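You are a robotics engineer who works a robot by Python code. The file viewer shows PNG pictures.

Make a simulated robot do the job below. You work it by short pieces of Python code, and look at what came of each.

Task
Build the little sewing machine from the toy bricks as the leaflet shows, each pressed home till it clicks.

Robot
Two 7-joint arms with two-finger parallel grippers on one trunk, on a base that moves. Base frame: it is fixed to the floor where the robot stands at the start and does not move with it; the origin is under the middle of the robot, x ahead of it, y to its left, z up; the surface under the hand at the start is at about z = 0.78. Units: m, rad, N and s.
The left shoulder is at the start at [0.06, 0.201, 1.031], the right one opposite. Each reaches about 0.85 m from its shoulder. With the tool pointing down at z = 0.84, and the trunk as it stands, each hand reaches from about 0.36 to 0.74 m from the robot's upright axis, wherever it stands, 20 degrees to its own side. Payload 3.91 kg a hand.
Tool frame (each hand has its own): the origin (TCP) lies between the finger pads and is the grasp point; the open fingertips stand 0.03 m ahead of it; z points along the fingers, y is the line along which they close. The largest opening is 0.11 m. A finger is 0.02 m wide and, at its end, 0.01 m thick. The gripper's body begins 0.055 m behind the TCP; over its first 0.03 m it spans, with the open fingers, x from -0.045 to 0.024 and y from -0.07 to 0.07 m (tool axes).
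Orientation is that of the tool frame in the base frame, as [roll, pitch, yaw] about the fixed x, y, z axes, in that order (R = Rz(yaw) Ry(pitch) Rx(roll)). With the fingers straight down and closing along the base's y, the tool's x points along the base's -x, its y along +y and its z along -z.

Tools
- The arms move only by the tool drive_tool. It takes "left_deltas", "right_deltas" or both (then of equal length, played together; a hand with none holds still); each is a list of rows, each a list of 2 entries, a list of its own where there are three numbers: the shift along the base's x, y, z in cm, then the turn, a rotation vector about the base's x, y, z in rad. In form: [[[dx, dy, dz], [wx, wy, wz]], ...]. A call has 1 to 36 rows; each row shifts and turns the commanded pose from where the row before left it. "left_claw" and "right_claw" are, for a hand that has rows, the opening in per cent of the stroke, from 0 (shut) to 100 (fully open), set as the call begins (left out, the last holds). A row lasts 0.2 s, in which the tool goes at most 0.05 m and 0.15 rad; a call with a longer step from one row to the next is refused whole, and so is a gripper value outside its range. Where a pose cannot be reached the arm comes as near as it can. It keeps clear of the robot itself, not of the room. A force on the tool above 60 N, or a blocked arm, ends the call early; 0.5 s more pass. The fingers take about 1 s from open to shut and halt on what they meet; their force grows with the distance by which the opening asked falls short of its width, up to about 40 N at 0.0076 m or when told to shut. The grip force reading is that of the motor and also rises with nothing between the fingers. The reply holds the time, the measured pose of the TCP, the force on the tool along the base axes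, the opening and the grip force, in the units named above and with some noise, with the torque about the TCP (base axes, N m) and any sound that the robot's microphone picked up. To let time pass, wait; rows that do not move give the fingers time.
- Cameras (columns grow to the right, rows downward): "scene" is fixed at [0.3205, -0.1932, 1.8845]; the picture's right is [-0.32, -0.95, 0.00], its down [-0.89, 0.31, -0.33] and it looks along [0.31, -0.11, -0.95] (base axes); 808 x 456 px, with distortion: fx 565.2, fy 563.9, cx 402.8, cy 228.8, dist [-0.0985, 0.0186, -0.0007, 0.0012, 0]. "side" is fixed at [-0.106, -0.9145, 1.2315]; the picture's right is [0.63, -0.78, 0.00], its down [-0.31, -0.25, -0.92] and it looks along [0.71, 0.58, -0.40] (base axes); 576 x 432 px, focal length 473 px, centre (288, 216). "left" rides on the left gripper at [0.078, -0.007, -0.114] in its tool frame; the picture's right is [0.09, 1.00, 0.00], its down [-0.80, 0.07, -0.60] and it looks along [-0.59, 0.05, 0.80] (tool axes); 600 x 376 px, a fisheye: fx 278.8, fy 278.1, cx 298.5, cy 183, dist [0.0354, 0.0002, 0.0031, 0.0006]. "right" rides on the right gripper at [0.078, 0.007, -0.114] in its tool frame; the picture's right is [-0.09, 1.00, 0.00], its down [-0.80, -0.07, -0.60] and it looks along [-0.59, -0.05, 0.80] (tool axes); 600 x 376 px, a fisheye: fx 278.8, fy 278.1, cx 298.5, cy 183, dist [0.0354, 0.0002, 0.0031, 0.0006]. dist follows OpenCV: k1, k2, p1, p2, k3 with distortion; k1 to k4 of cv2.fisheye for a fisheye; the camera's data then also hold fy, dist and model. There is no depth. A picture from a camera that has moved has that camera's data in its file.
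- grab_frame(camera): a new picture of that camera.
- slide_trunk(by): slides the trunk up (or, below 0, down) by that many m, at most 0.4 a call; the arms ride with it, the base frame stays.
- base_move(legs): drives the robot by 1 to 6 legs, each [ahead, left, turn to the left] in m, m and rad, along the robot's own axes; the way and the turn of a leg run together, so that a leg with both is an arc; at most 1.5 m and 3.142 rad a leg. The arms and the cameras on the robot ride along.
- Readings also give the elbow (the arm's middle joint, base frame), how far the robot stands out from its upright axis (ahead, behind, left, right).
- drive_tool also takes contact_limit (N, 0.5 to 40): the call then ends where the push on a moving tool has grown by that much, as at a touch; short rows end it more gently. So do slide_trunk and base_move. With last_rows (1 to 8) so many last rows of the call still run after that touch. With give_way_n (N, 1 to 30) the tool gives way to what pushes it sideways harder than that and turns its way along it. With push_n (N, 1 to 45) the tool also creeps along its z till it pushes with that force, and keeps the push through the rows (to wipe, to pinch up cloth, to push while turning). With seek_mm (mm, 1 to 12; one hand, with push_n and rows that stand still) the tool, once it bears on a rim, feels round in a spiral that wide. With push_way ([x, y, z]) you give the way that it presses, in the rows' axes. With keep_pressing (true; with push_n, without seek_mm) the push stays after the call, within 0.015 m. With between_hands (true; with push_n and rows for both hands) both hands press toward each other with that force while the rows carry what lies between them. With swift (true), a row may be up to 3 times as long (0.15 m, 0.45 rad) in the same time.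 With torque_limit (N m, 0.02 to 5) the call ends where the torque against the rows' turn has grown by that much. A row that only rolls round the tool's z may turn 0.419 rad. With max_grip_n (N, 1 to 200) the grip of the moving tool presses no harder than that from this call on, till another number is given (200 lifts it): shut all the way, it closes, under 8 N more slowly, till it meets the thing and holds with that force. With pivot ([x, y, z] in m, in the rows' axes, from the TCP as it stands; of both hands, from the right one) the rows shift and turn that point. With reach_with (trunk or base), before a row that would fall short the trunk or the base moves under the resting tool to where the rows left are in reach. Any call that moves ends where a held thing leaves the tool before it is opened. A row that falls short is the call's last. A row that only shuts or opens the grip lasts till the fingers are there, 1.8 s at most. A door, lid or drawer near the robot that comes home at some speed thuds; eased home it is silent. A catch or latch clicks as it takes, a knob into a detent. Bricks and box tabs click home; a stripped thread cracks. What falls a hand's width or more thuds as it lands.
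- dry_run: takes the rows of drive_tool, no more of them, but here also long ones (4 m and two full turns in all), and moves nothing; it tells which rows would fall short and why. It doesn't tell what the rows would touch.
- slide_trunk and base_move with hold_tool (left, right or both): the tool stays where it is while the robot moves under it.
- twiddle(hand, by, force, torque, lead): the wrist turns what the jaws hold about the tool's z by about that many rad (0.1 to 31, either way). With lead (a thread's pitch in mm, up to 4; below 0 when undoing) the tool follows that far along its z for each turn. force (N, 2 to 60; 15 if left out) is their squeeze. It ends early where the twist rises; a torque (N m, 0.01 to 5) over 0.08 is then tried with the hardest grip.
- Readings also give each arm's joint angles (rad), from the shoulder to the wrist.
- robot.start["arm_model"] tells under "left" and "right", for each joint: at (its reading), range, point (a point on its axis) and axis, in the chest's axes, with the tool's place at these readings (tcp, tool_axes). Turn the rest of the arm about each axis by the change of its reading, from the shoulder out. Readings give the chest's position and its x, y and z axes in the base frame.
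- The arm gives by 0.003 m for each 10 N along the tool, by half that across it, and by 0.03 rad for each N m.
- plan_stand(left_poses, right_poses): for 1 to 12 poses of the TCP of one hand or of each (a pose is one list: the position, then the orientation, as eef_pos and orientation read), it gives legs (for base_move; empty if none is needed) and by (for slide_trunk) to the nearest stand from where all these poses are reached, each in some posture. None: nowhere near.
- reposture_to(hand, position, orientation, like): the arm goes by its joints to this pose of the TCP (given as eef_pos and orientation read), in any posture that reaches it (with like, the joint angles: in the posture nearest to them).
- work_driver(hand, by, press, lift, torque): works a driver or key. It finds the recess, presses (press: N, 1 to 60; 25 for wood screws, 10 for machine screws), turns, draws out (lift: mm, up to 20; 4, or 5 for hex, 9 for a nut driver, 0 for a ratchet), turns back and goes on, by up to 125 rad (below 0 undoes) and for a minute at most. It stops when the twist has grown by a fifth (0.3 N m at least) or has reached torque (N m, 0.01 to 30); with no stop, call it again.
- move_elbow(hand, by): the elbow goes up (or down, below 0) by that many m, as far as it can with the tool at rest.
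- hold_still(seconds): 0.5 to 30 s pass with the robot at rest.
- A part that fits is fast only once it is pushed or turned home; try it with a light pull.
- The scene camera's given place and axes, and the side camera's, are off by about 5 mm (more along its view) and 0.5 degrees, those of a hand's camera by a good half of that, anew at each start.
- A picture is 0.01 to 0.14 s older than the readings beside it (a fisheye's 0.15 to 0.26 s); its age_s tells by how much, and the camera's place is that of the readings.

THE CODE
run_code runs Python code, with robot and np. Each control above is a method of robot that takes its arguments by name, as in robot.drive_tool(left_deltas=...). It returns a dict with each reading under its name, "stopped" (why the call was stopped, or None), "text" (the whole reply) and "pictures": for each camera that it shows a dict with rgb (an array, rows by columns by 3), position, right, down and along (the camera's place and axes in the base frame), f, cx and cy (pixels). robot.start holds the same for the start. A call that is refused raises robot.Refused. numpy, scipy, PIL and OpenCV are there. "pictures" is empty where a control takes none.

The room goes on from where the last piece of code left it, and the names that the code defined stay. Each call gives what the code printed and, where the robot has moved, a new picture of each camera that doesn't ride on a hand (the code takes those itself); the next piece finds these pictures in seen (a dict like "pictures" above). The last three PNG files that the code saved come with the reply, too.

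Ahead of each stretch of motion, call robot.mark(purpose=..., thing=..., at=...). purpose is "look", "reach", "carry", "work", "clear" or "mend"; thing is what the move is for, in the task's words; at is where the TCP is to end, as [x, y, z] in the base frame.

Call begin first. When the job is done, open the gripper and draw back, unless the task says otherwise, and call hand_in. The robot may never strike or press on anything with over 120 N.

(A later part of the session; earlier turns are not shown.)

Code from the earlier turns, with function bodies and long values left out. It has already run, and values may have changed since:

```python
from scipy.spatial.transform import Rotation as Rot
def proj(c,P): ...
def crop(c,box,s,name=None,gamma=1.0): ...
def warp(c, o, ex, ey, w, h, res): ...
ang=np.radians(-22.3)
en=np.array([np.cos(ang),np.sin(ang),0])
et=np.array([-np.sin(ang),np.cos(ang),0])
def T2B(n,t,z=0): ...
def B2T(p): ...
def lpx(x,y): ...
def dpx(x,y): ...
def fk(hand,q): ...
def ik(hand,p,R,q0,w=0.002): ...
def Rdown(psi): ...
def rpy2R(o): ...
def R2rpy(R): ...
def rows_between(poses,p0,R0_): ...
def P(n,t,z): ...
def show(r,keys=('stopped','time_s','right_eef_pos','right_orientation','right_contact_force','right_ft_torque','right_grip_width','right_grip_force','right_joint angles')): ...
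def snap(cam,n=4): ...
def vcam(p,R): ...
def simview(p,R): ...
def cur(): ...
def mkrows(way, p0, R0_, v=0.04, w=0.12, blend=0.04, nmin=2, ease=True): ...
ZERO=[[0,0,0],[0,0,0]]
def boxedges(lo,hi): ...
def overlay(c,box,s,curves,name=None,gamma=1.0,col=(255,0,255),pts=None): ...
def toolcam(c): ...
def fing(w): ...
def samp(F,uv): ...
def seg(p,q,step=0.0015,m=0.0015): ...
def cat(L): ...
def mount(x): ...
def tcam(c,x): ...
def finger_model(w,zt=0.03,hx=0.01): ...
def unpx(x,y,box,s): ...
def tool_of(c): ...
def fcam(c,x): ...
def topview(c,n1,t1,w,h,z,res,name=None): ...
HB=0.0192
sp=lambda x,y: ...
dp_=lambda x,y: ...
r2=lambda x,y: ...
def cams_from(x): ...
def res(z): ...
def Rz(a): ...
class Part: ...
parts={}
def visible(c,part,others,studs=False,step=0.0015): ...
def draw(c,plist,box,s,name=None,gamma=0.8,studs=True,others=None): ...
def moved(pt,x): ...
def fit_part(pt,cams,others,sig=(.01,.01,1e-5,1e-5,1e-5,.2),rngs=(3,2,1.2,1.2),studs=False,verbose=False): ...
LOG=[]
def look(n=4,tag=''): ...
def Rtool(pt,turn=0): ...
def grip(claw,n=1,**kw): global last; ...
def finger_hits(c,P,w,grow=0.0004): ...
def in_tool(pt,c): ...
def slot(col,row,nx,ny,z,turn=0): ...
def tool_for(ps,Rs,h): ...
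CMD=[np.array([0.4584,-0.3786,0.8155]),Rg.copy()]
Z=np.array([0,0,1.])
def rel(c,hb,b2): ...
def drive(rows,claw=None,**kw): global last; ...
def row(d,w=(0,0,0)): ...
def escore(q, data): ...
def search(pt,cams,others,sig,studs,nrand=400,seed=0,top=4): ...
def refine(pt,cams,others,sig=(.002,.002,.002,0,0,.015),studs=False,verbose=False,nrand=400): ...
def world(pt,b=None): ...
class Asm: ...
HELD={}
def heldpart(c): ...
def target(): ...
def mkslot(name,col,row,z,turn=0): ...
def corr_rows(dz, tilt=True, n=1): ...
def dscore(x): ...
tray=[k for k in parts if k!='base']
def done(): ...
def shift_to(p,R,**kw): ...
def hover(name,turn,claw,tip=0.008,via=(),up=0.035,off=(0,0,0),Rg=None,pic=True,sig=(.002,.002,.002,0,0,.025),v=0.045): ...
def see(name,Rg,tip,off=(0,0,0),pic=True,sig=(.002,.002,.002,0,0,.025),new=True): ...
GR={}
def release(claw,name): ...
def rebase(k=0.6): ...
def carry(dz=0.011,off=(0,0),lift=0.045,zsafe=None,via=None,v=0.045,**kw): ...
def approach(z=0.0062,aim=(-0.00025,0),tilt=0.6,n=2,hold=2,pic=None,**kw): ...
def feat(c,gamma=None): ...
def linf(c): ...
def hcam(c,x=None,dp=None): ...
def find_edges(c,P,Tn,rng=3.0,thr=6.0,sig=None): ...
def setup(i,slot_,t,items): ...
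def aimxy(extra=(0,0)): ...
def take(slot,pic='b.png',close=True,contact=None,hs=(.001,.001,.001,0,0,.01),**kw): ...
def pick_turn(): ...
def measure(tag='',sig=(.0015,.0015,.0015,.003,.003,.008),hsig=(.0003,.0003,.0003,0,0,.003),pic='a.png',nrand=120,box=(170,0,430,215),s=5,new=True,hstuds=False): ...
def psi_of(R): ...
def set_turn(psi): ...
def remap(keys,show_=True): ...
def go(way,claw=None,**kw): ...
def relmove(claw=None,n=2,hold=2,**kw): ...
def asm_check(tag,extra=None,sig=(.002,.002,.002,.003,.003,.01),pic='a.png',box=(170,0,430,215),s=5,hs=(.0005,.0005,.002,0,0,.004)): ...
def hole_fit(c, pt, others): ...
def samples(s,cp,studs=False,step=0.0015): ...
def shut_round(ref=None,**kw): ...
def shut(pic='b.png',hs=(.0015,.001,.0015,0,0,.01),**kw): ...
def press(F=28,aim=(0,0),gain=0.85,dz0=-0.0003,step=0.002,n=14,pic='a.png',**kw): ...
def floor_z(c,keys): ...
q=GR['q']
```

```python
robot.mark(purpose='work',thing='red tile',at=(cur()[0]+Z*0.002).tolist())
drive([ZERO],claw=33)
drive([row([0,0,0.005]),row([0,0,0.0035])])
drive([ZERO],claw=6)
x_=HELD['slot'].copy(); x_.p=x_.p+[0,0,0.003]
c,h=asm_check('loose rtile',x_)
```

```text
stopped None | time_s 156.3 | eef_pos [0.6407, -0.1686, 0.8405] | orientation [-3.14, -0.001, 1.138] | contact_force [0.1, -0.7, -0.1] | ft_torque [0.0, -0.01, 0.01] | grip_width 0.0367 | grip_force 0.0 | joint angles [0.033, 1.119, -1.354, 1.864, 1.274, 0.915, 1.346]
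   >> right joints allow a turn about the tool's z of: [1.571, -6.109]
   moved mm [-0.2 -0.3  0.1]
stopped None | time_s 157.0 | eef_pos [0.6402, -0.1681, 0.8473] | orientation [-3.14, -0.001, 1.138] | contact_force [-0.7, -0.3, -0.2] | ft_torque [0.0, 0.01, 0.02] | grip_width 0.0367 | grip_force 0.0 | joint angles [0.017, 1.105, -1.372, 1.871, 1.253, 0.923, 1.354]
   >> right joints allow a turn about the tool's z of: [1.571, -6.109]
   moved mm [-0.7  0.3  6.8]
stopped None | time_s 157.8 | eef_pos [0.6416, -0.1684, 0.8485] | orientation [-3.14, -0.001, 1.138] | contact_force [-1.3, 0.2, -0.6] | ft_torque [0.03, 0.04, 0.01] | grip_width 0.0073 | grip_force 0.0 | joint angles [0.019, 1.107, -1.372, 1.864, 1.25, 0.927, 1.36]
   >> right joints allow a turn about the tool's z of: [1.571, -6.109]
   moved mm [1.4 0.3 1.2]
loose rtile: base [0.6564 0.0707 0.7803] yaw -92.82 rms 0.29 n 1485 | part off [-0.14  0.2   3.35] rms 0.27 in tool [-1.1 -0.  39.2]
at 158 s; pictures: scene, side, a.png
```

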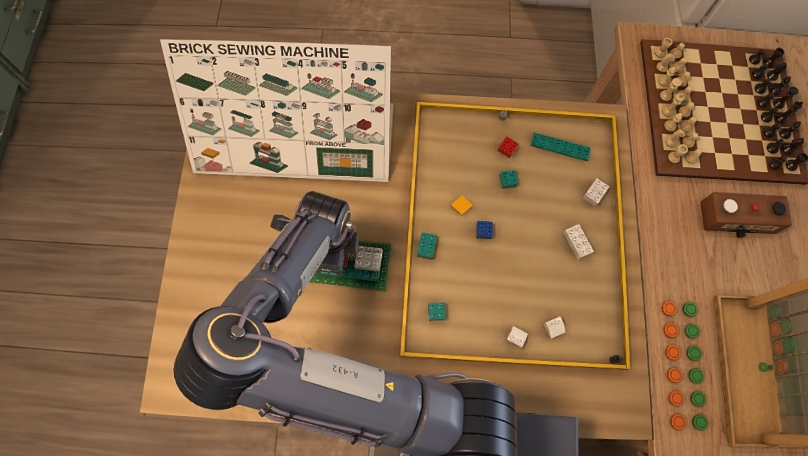

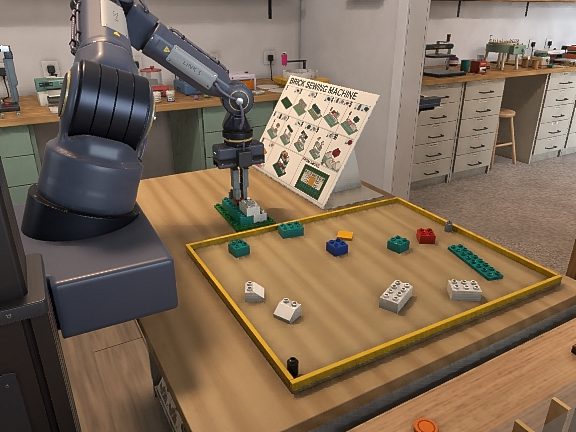

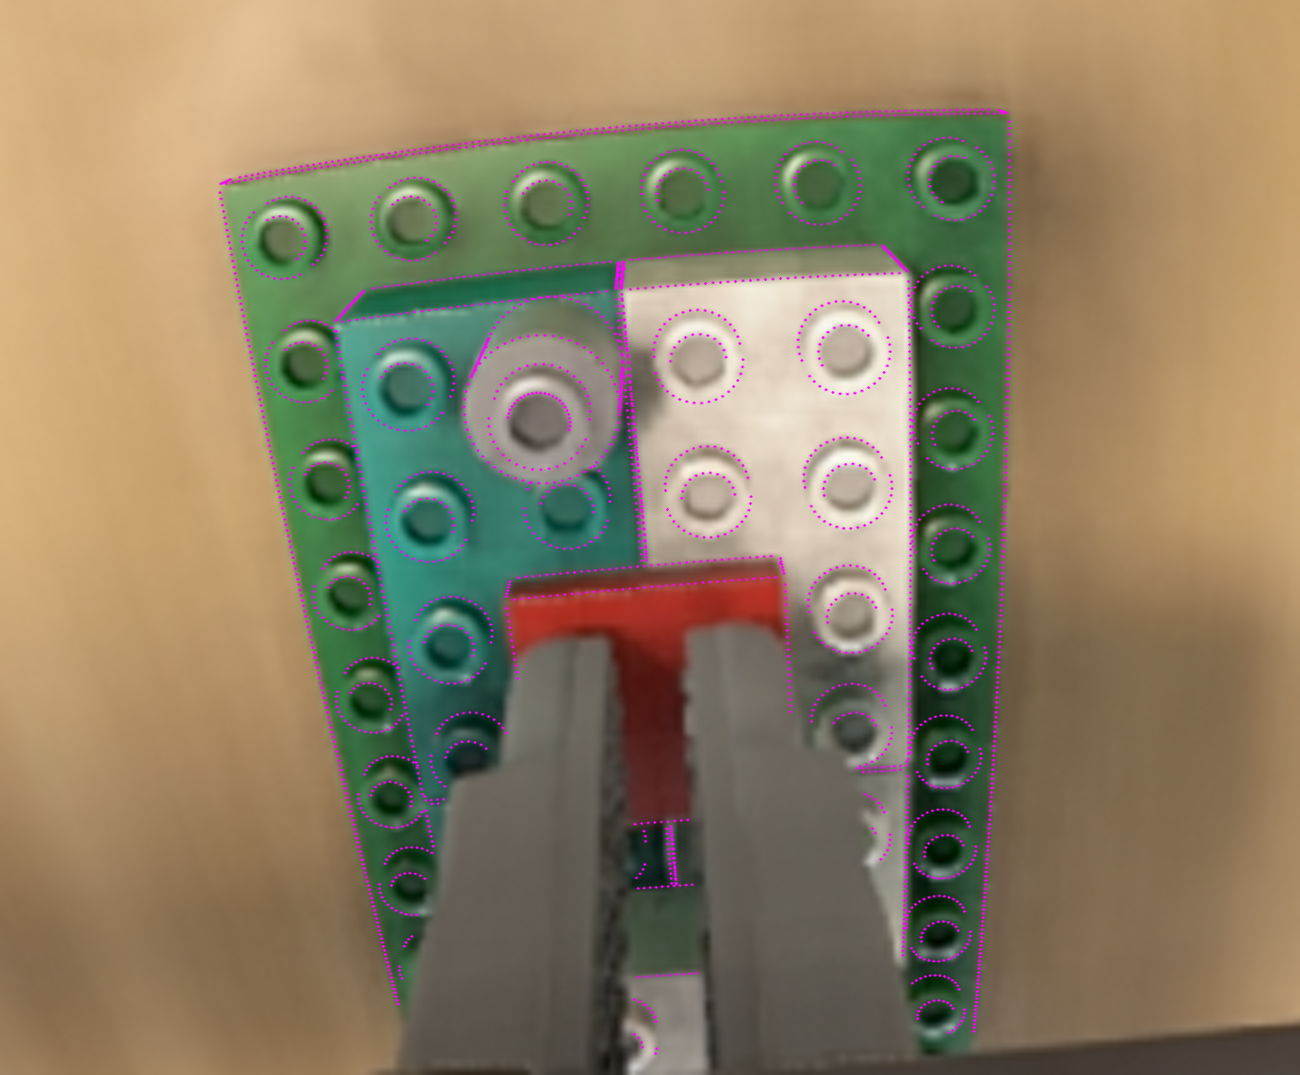

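```python
drive([row([0,0,-0.002])]*16,contact_limit=28)
c,h=asm_check('home rtile',HELD['slot'].copy())
def dry(way):
    rows=mkrows(way,CMD[0],CMD[1],0.045,0.14,0.025); return robot.dry_run(right_deltas=rows[:36])['text'][:260]
g=parts['gB']; print(B2T(g.p))
for tilt in (0,4,6,8,10,12):
    Rg=Rot.from_rotvec(-et*np.radians(tilt)).as_matrix()@Rdown(ang+np.pi); pg=g.p+Z*0.009-en*0.002-Rg[:,2]*0.03
    print(tilt,dry([(CMD[0]+Z*0.05,CMD[1]),(pg+Z*0.05,Rg),(pg,Rg)]))
```

```text
stopped stopped in row 10 (right hand): the force on the tool changed by as much as was asked; the commanded pose now lies on the row's line, as far along as the tool got | time_s 160.3 | eef_pos [0.6417, -0.1685, 0.8416] | orientation [-3.14, -0.001, 1.138] | contact_force [-0.5, 1.1, 3.0] | ft_torque [0.03, -0.01, 0.02] | grip_width 0.0073 | grip_force 0.0 | joint angles [0.033, 1.108, -1.351, 1.859, 1.258, 0.911, 1.356]
   >> right joints allow a turn about the tool's z of: [1.571, -6.109]
   >> heard: click
   >> stopped in row 10 (right hand): the force on the tool changed by as much as was asked; the commanded pose now lies on the row's line, as far along as the tool got
   moved mm [ 0.1 -0.1 -6.9]
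home rtile: base [0.6561 0.0702 0.7798] yaw -92.79 rms 0.29 n 1471 | part off [-0.04  0.13  0.28] rms 0.22 in tool [-1.7 -0.5 35.8]
[ 1.0103 -0.2354  0.786 ]
0 right hand would fall short: row 15 (row 15: joint 4 at its end (1 is at the shoulder); short by 0.031 m and 0.017 rad; no clear posture reaches the last pose from here; it does with the base -0.071 m ahead and -0.071 to the left; it does with the tool turned 
4 every row is in reach
6 every row is in reach
8 every row is in reach
10 every row is in reach
12 every row is in reach
at 160 s; pictures: scene, side, a.png
```

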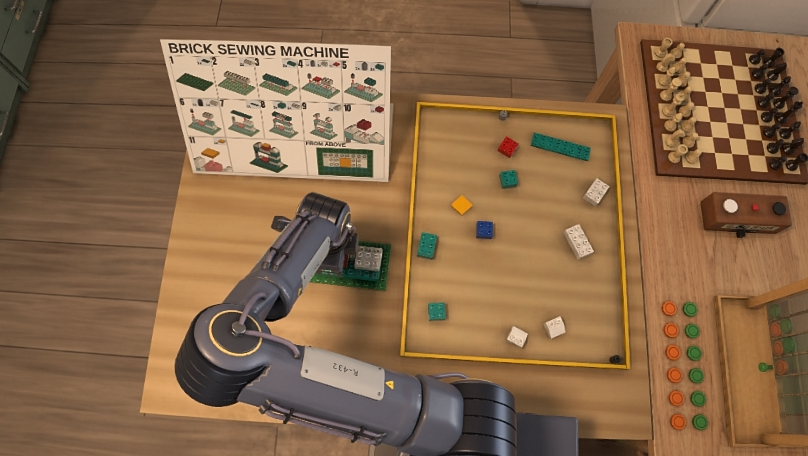

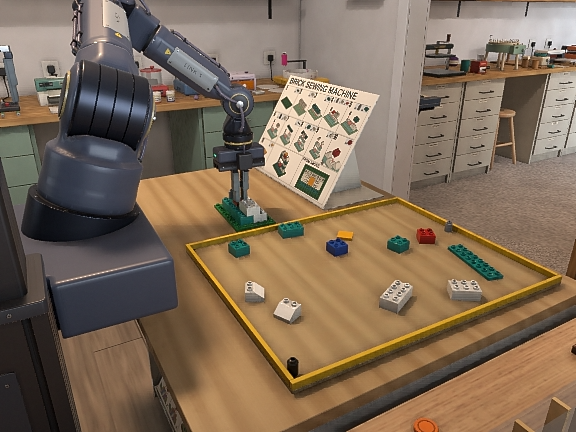

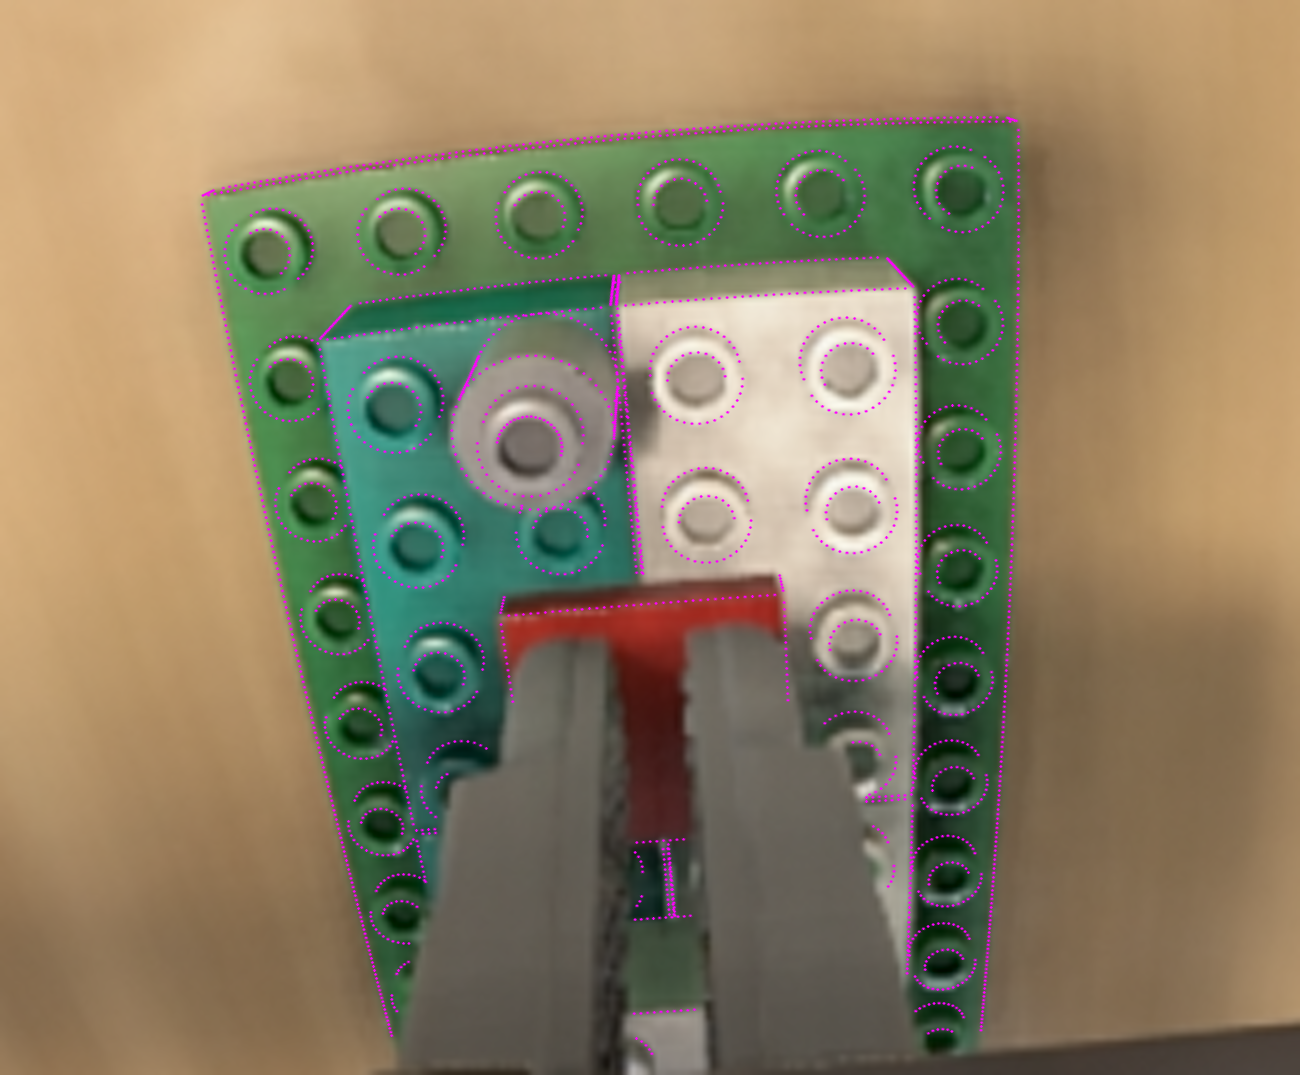

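```python
done(); rebase(0.5)
Rg=Rot.from_rotvec(-et*np.radians(8)).as_matrix()@Rdown(ang+np.pi)
parts['gB'].R=Rz(ang)
robot.mark(purpose='clear',thing='red tile',at=(CMD[0]+Z*0.05).tolist())
q=hover('gB',0,30,tip=0.009,up=0.022,Rg=Rg,off=(-0.003,0,0),via=[(CMD[0]+Z*0.06,CMD[1])],sig=(.002,.002,.0003,0,0,0))
c=GR['c']; zs=floor_z(c,['red','p8'])
draw(c,[q],(240,70,360,190),9,'a.png'); crop(c,(0,0,600,230),2.5,'b.png',0.8)
```

```text
stopped None | time_s 164.0 | eef_pos [0.8362, -0.5975, 0.8465] | orientation [3.141, 0.137, 2.753] | contact_force [-0.6, -0.1, -0.7] | ft_torque [0.01, 0.0, 0.02] | grip_width 0.0334 | grip_force 0.1 | joint angles [1.466, 1.141, -0.974, 0.567, 1.037, 1.192, -0.396]
   >> right joints allow a turn about the tool's z of: [3.316, -2.618]
   err mm (n,t,z) [-2.7 -0.1 -0.2] mrad [2. 2. 1.]
gB moved mm [-1.89  0.45 -1.26] deg [-0. -0. -0.] rms 0.27 174
   z 0.7847
red hidden 113
p8 floor z 0.7868 rms 0.21 712 [-1.9  0.4  0.8]
at 164 s; pictures: scene, side, a.png, b.png
```

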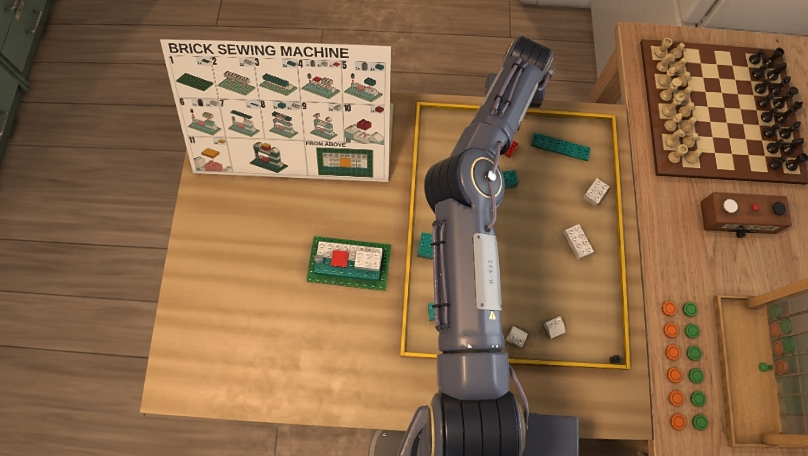

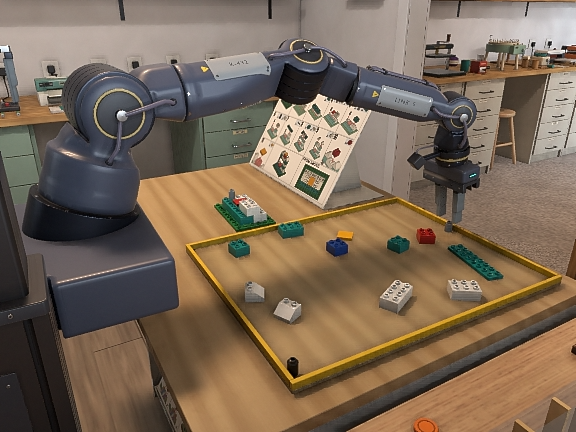

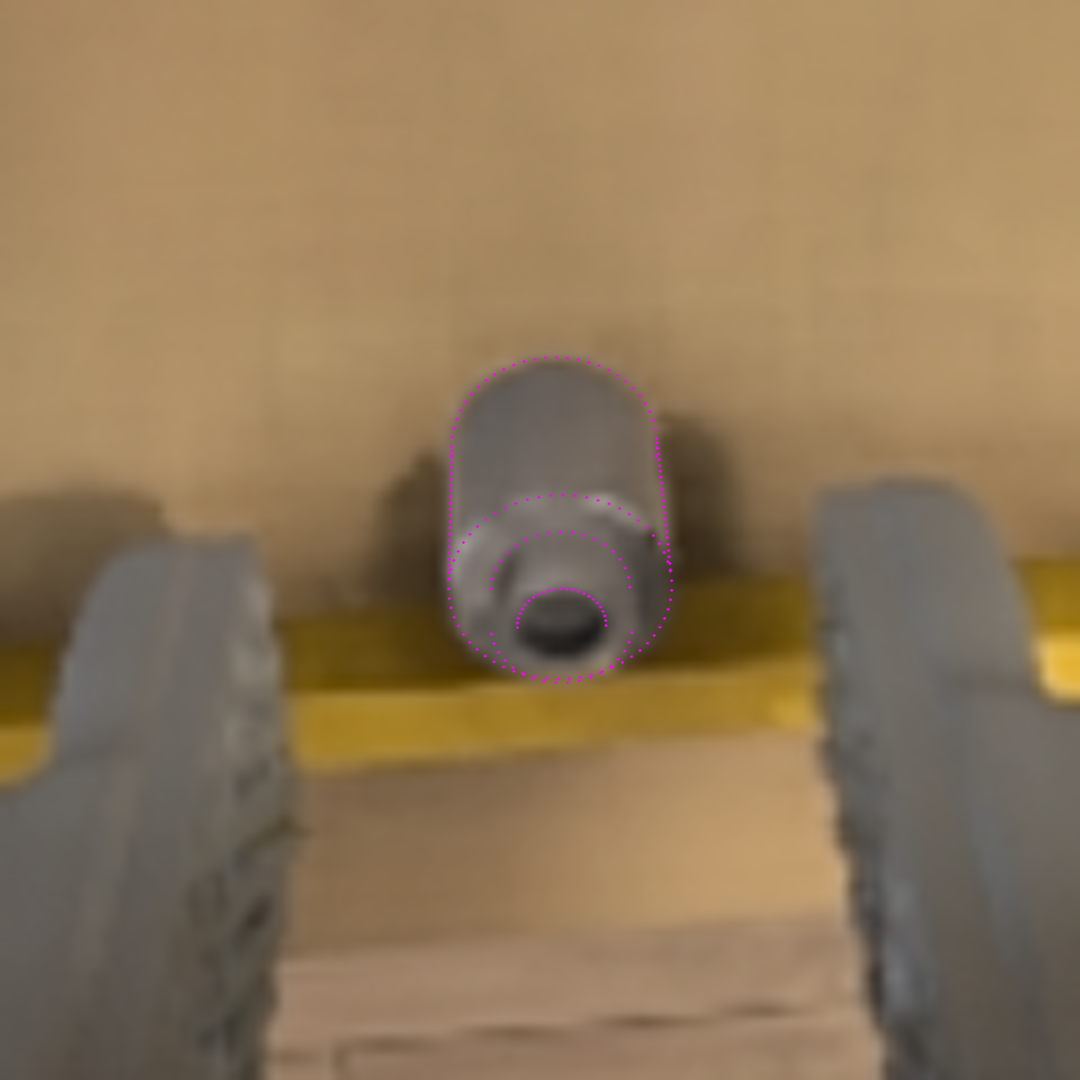

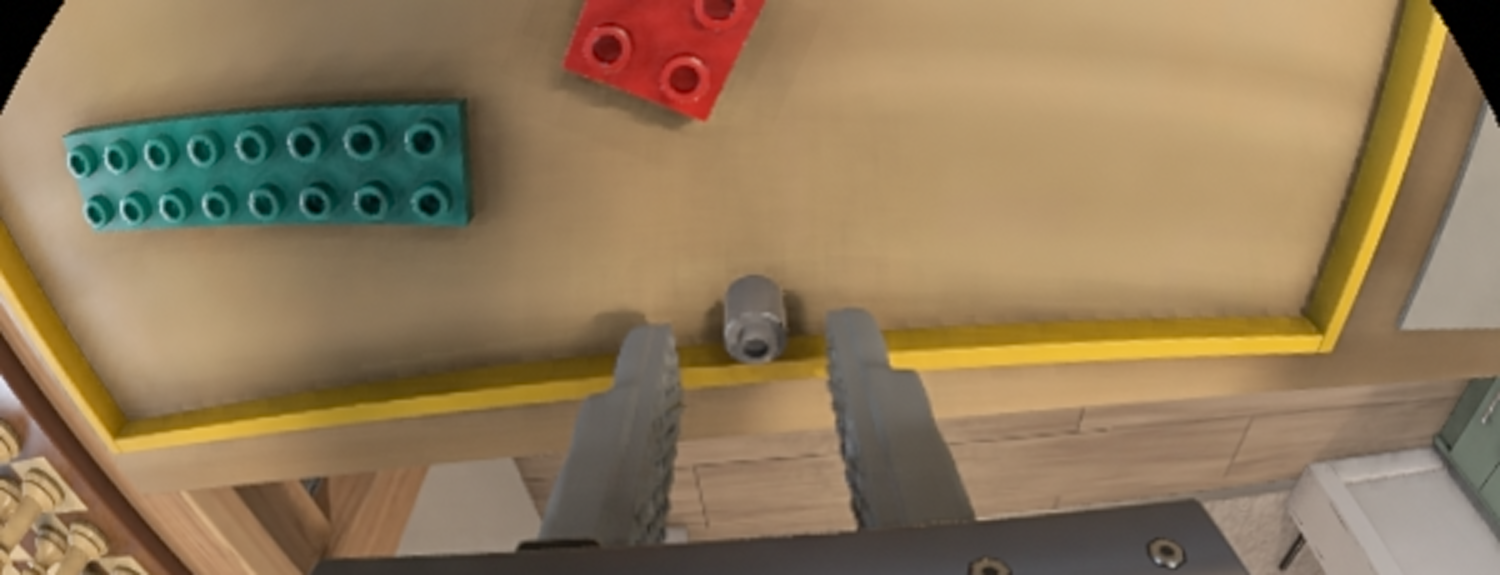

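```python
import inspect
c=look(6,'hover gB2')
q=GR['q'].copy()
print(q.p, B2T(q.p))
d=c['position']-q.p; q2=q.copy(); q2.p=q.p+d*(0.7865-q.p[2])/d[2]
q3=refine(q2,[c],[parts[k] for k in tray],sig=(.001,.001,0,0,0,0),nrand=200,studs=True); print(q3.p,B2T(q3.p),q3.rms,q3.N)
print(floor_z(c,['p8','red','t2b','w3b']))
draw(c,[q3],(190,10,410,215),5,'a.png')
from PIL import Image
Image.fromarray(np.clip(c['rgb'],0,255).astype(np.uint8)).resize((1200,752),Image.LANCZOS).save('b.png')
```

```text
[ 0.8438 -0.6     0.7847] [ 1.0084 -0.2349  0.7847]
[ 0.8428 -0.5995  0.7865] [ 1.0072 -0.2349  0.7865] 0.29942161083087643 175
p8 floor z 0.7868 rms 0.19 714 [-1.9  0.4  0.8]
red hidden 113
t2b hidden 0
w3b hidden 0
[np.float64(0.7867819183468457)]
at 164 s; pictures: a.png, b.png
```

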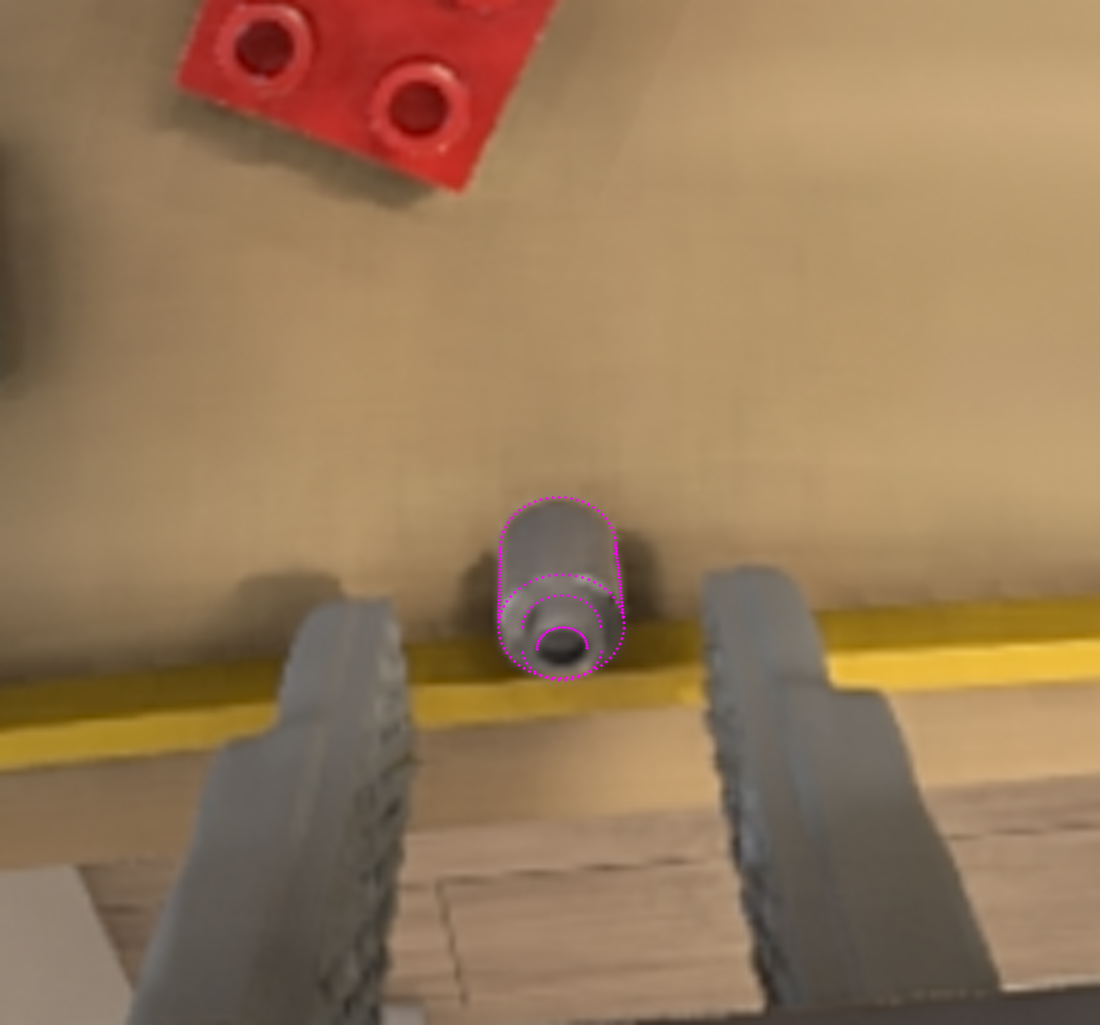

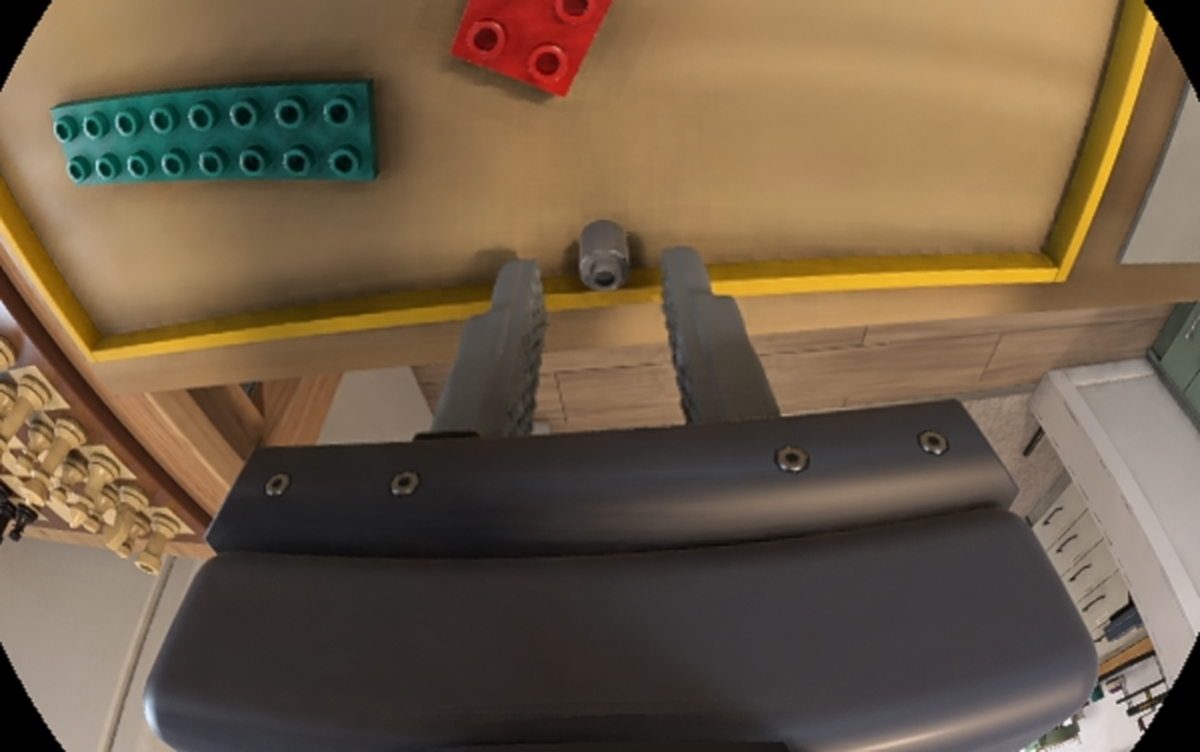

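```python
GR['q']=q3; GR['c']=c
# rim check: project candidate lines
for n_ in [1.02,1.025,1.03]:
    P=np.array([T2B(n_,-0.235,0.7865),T2B(n_,-0.235,0.798)]); print(n_,(proj(c,P)*2).round(0))
print('part yaw',np.degrees(q3.yaw-ang))
relmove(n=3,hold=1)
HELD.clear(); p,R=cur()
HELD.update(part=parts['gB'],slot=mkslot('gB',1,2,2*HB),t=R.T@(q3.p-p),R=GR['Rg'].T@q3.R)
print(HELD['t']*1000)
c=look(3,'down gB'); draw(c,[q3],(230,60,370,200),7,'a.png')
```

```text
1.02 [[605. 269.]
 [606. 289.]]
1.025 [[606. 281.]
 [607. 301.]]
1.03 [[607. 292.]
 [608. 312.]]
part yaw 2.9466121624231492e-09
stopped None | time_s 165.0 | eef_pos [0.8391, -0.5972, 0.8259] | orientation [3.141, 0.137, 2.751] | contact_force [-0.7, -0.3, 1.1] | ft_torque [0.02, 0.03, -0.03] | grip_width 0.0334 | grip_force 0.1 | joint angles [1.48, 1.183, -0.962, 0.532, 1.038, 1.168, -0.38]
   >> right joints allow a turn about the tool's z of: [3.316, -2.618]
   moved mm [  2.6   1.4 -20.6]
[ 1.1409 -0.7669 39.6149]
at 165 s; pictures: scene, side, a.png
```

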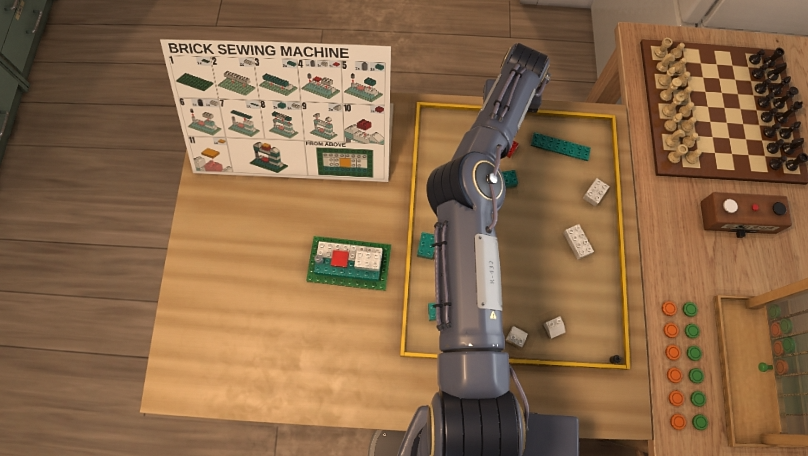

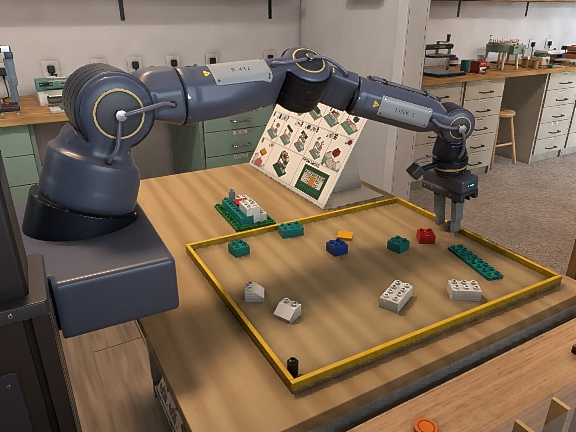

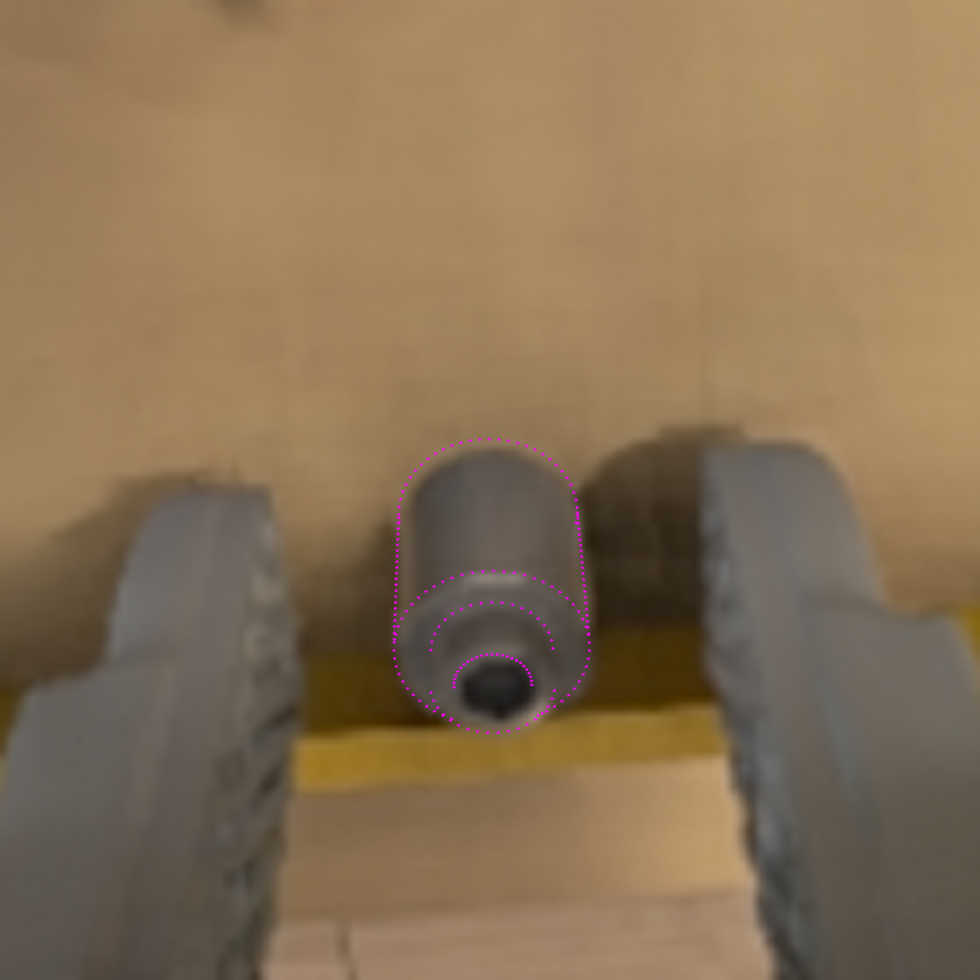

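```python
shut_round(['p8'])
print(np.degrees(Rot.from_matrix(HELD['R']).as_rotvec()))
```

```text
stopped None | time_s 165.8 | eef_pos [0.8389, -0.5977, 0.8256] | orientation [-3.142, 0.135, 2.753] | contact_force [-0.8, 0.1, 0.1] | ft_torque [0.01, 0.0, 0.01] | grip_width 0.014 | grip_force 39.9 | joint angles [1.484, 1.187, -0.962, 0.527, 1.038, 1.169, -0.379]
   >> right joints allow a turn about the tool's z of: [3.316, -2.618]
   moved mm [ 0.  -0.5 -0.3]
p8 floor z 0.7872 rms 0.26 705
free [-1.11 -0.16 40.65] 0.7855 rms 0.43
held [-0.51 -0.1  39.41] rms 0.36 134 bottom z 0.7866
[  -0. -172.   -0.]
at 166 s; pictures: scene, side, b.png
```

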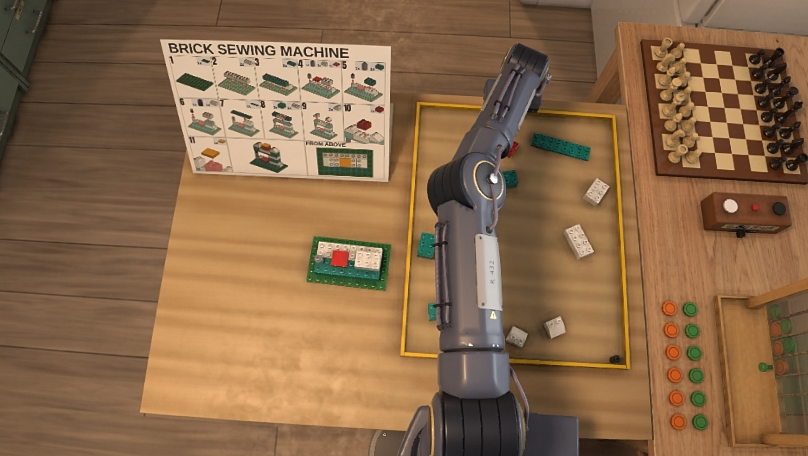

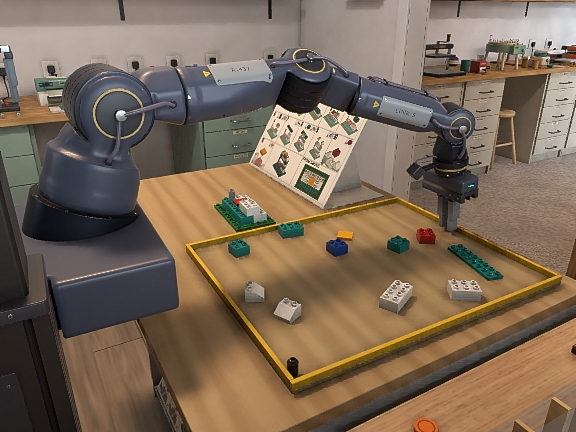

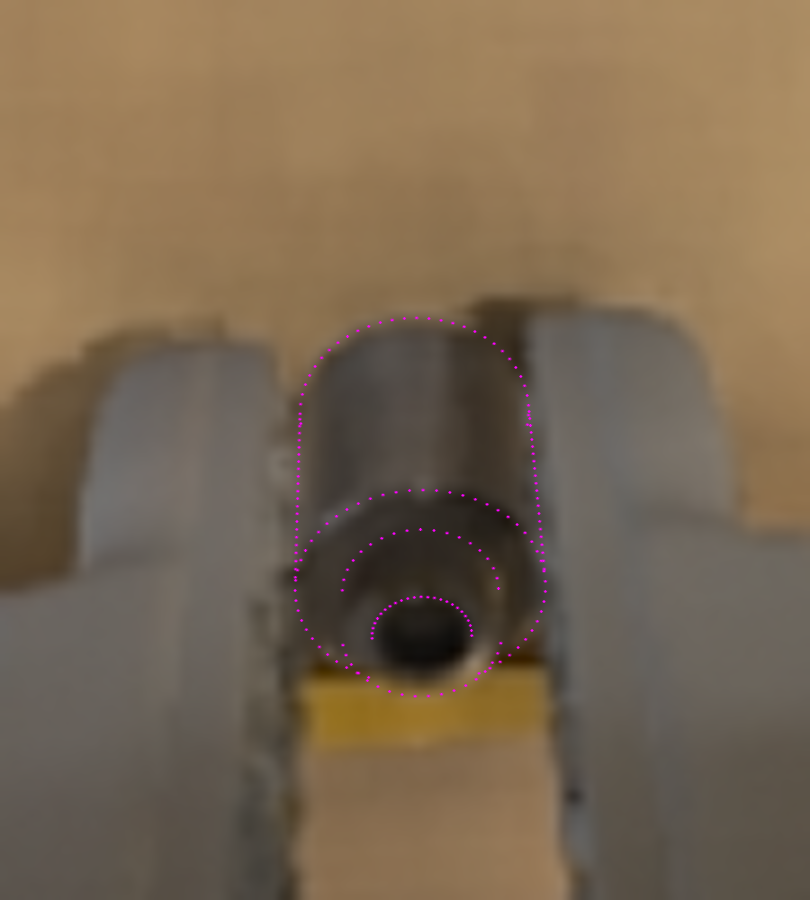

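```python
c=hcam(LOG[-1]); h=heldpart(c); d=c['position']-h.p; h.p=h.p+d*(0.7871-h.p[2])/d[2]
HELD['t'],HELD['R']=in_tool(h,c); print(HELD['t']*1000)
set_turn(180)
HS_=(.0003,.0003,0,0,0,0)
carry(dz=0.014,lift=0.04,hsig=HS_)
```

```text
[-0.2496 -0.0828 38.8874]
psi now 180 -> at place 180
stopped None | time_s 169.3 | eef_pos [0.6444, -0.1286, 0.8782] | orientation [3.141, 0.138, 2.75] | contact_force [0.0, 0.6, -0.1] | ft_torque [0.0, -0.02, -0.01] | grip_width 0.014 | grip_force 40.0 | joint angles [-0.115, 0.923, -1.248, 1.888, 0.969, 0.641, 0.045]
   >> right joints allow a turn about the tool's z of: [3.142, -4.538]
   err mm (n,t,z) [-0.2 -0.7  0.7] mrad [ 1.  1. -2.]
hover: off mm [ 0.79  2.63 13.65] deg [-0.04  0.14  0.  ] | held [-0.25 -0.08 38.89] refit [-0.1  -0.05 38.87] rms 0.44 -> off [ 0.76  2.47 13.65] | base [0.6533 0.07   0.7814] yaw -92.68 rms 0.27 n 1905
at 169 s; pictures: scene, side, a.png
```

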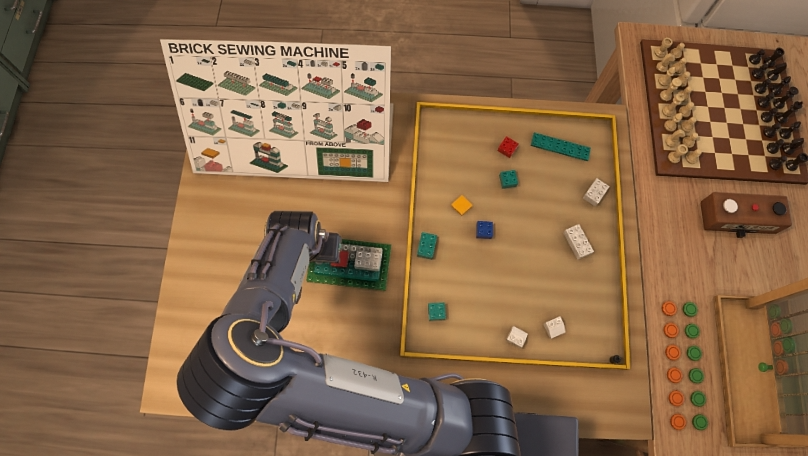

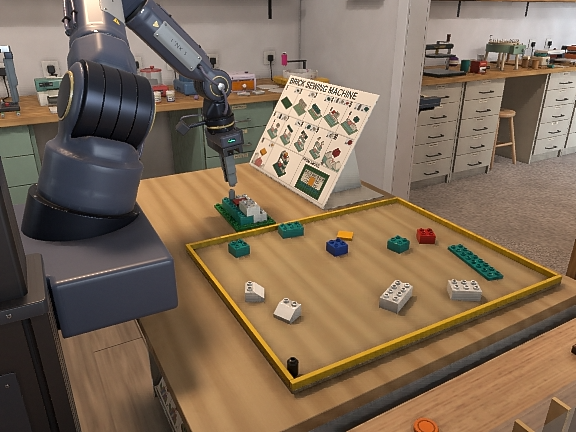

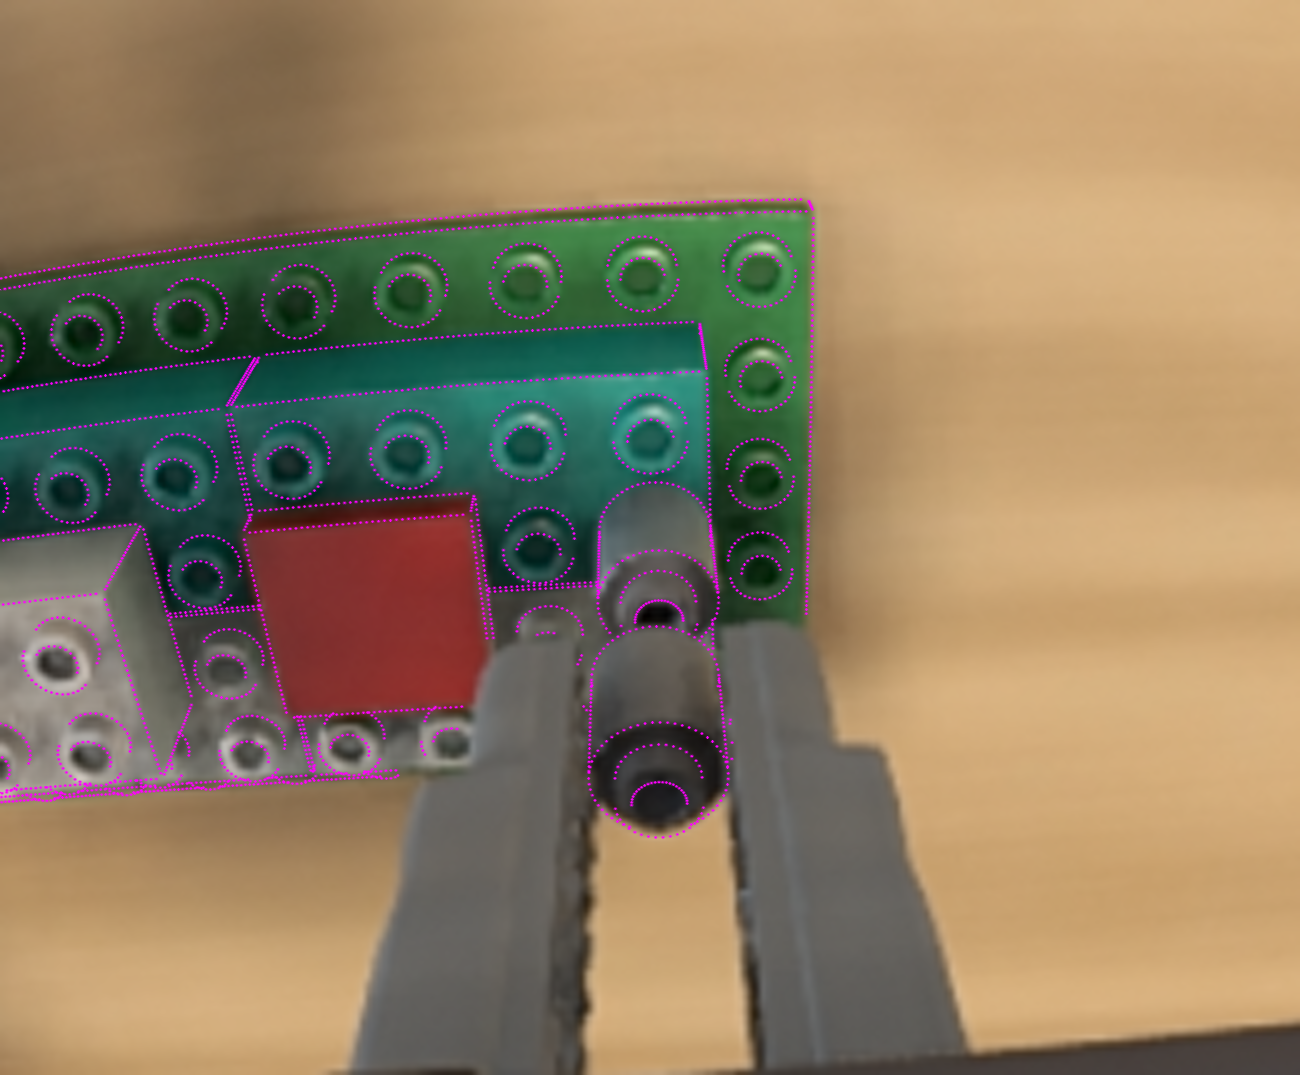

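```python
approach(z=0.0075,aim=(0,0),hsig=HS_,pic='a.png',box=(240,60,360,180),s=9)
```

```text
stopped None | time_s 170.2 | eef_pos [0.6431, -0.1269, 0.8709] | orientation [3.141, 0.138, 2.75] | contact_force [-0.3, -0.8, 0.2] | ft_torque [-0.03, 0.04, -0.02] | grip_width 0.014 | grip_force 40.0 | joint angles [-0.108, 0.934, -1.229, 1.892, 0.983, 0.623, 0.044]
   >> right joints allow a turn about the tool's z of: [3.142, -4.538]
   moved mm [-1.8  1.1 -7.3]
near: off mm [-0.95 -1.38  7.12] deg [ 0.04  0.11 -0.  ] | held [-0.25 -0.08 38.89] refit [-0.11 -0.15 38.87] rms 0.42 -> off [-0.88 -1.52  7.12] | base [0.6553 0.0691 0.7806] yaw -92.73 rms 0.28 n 1778
at 170 s; pictures: scene, side, a.png
```

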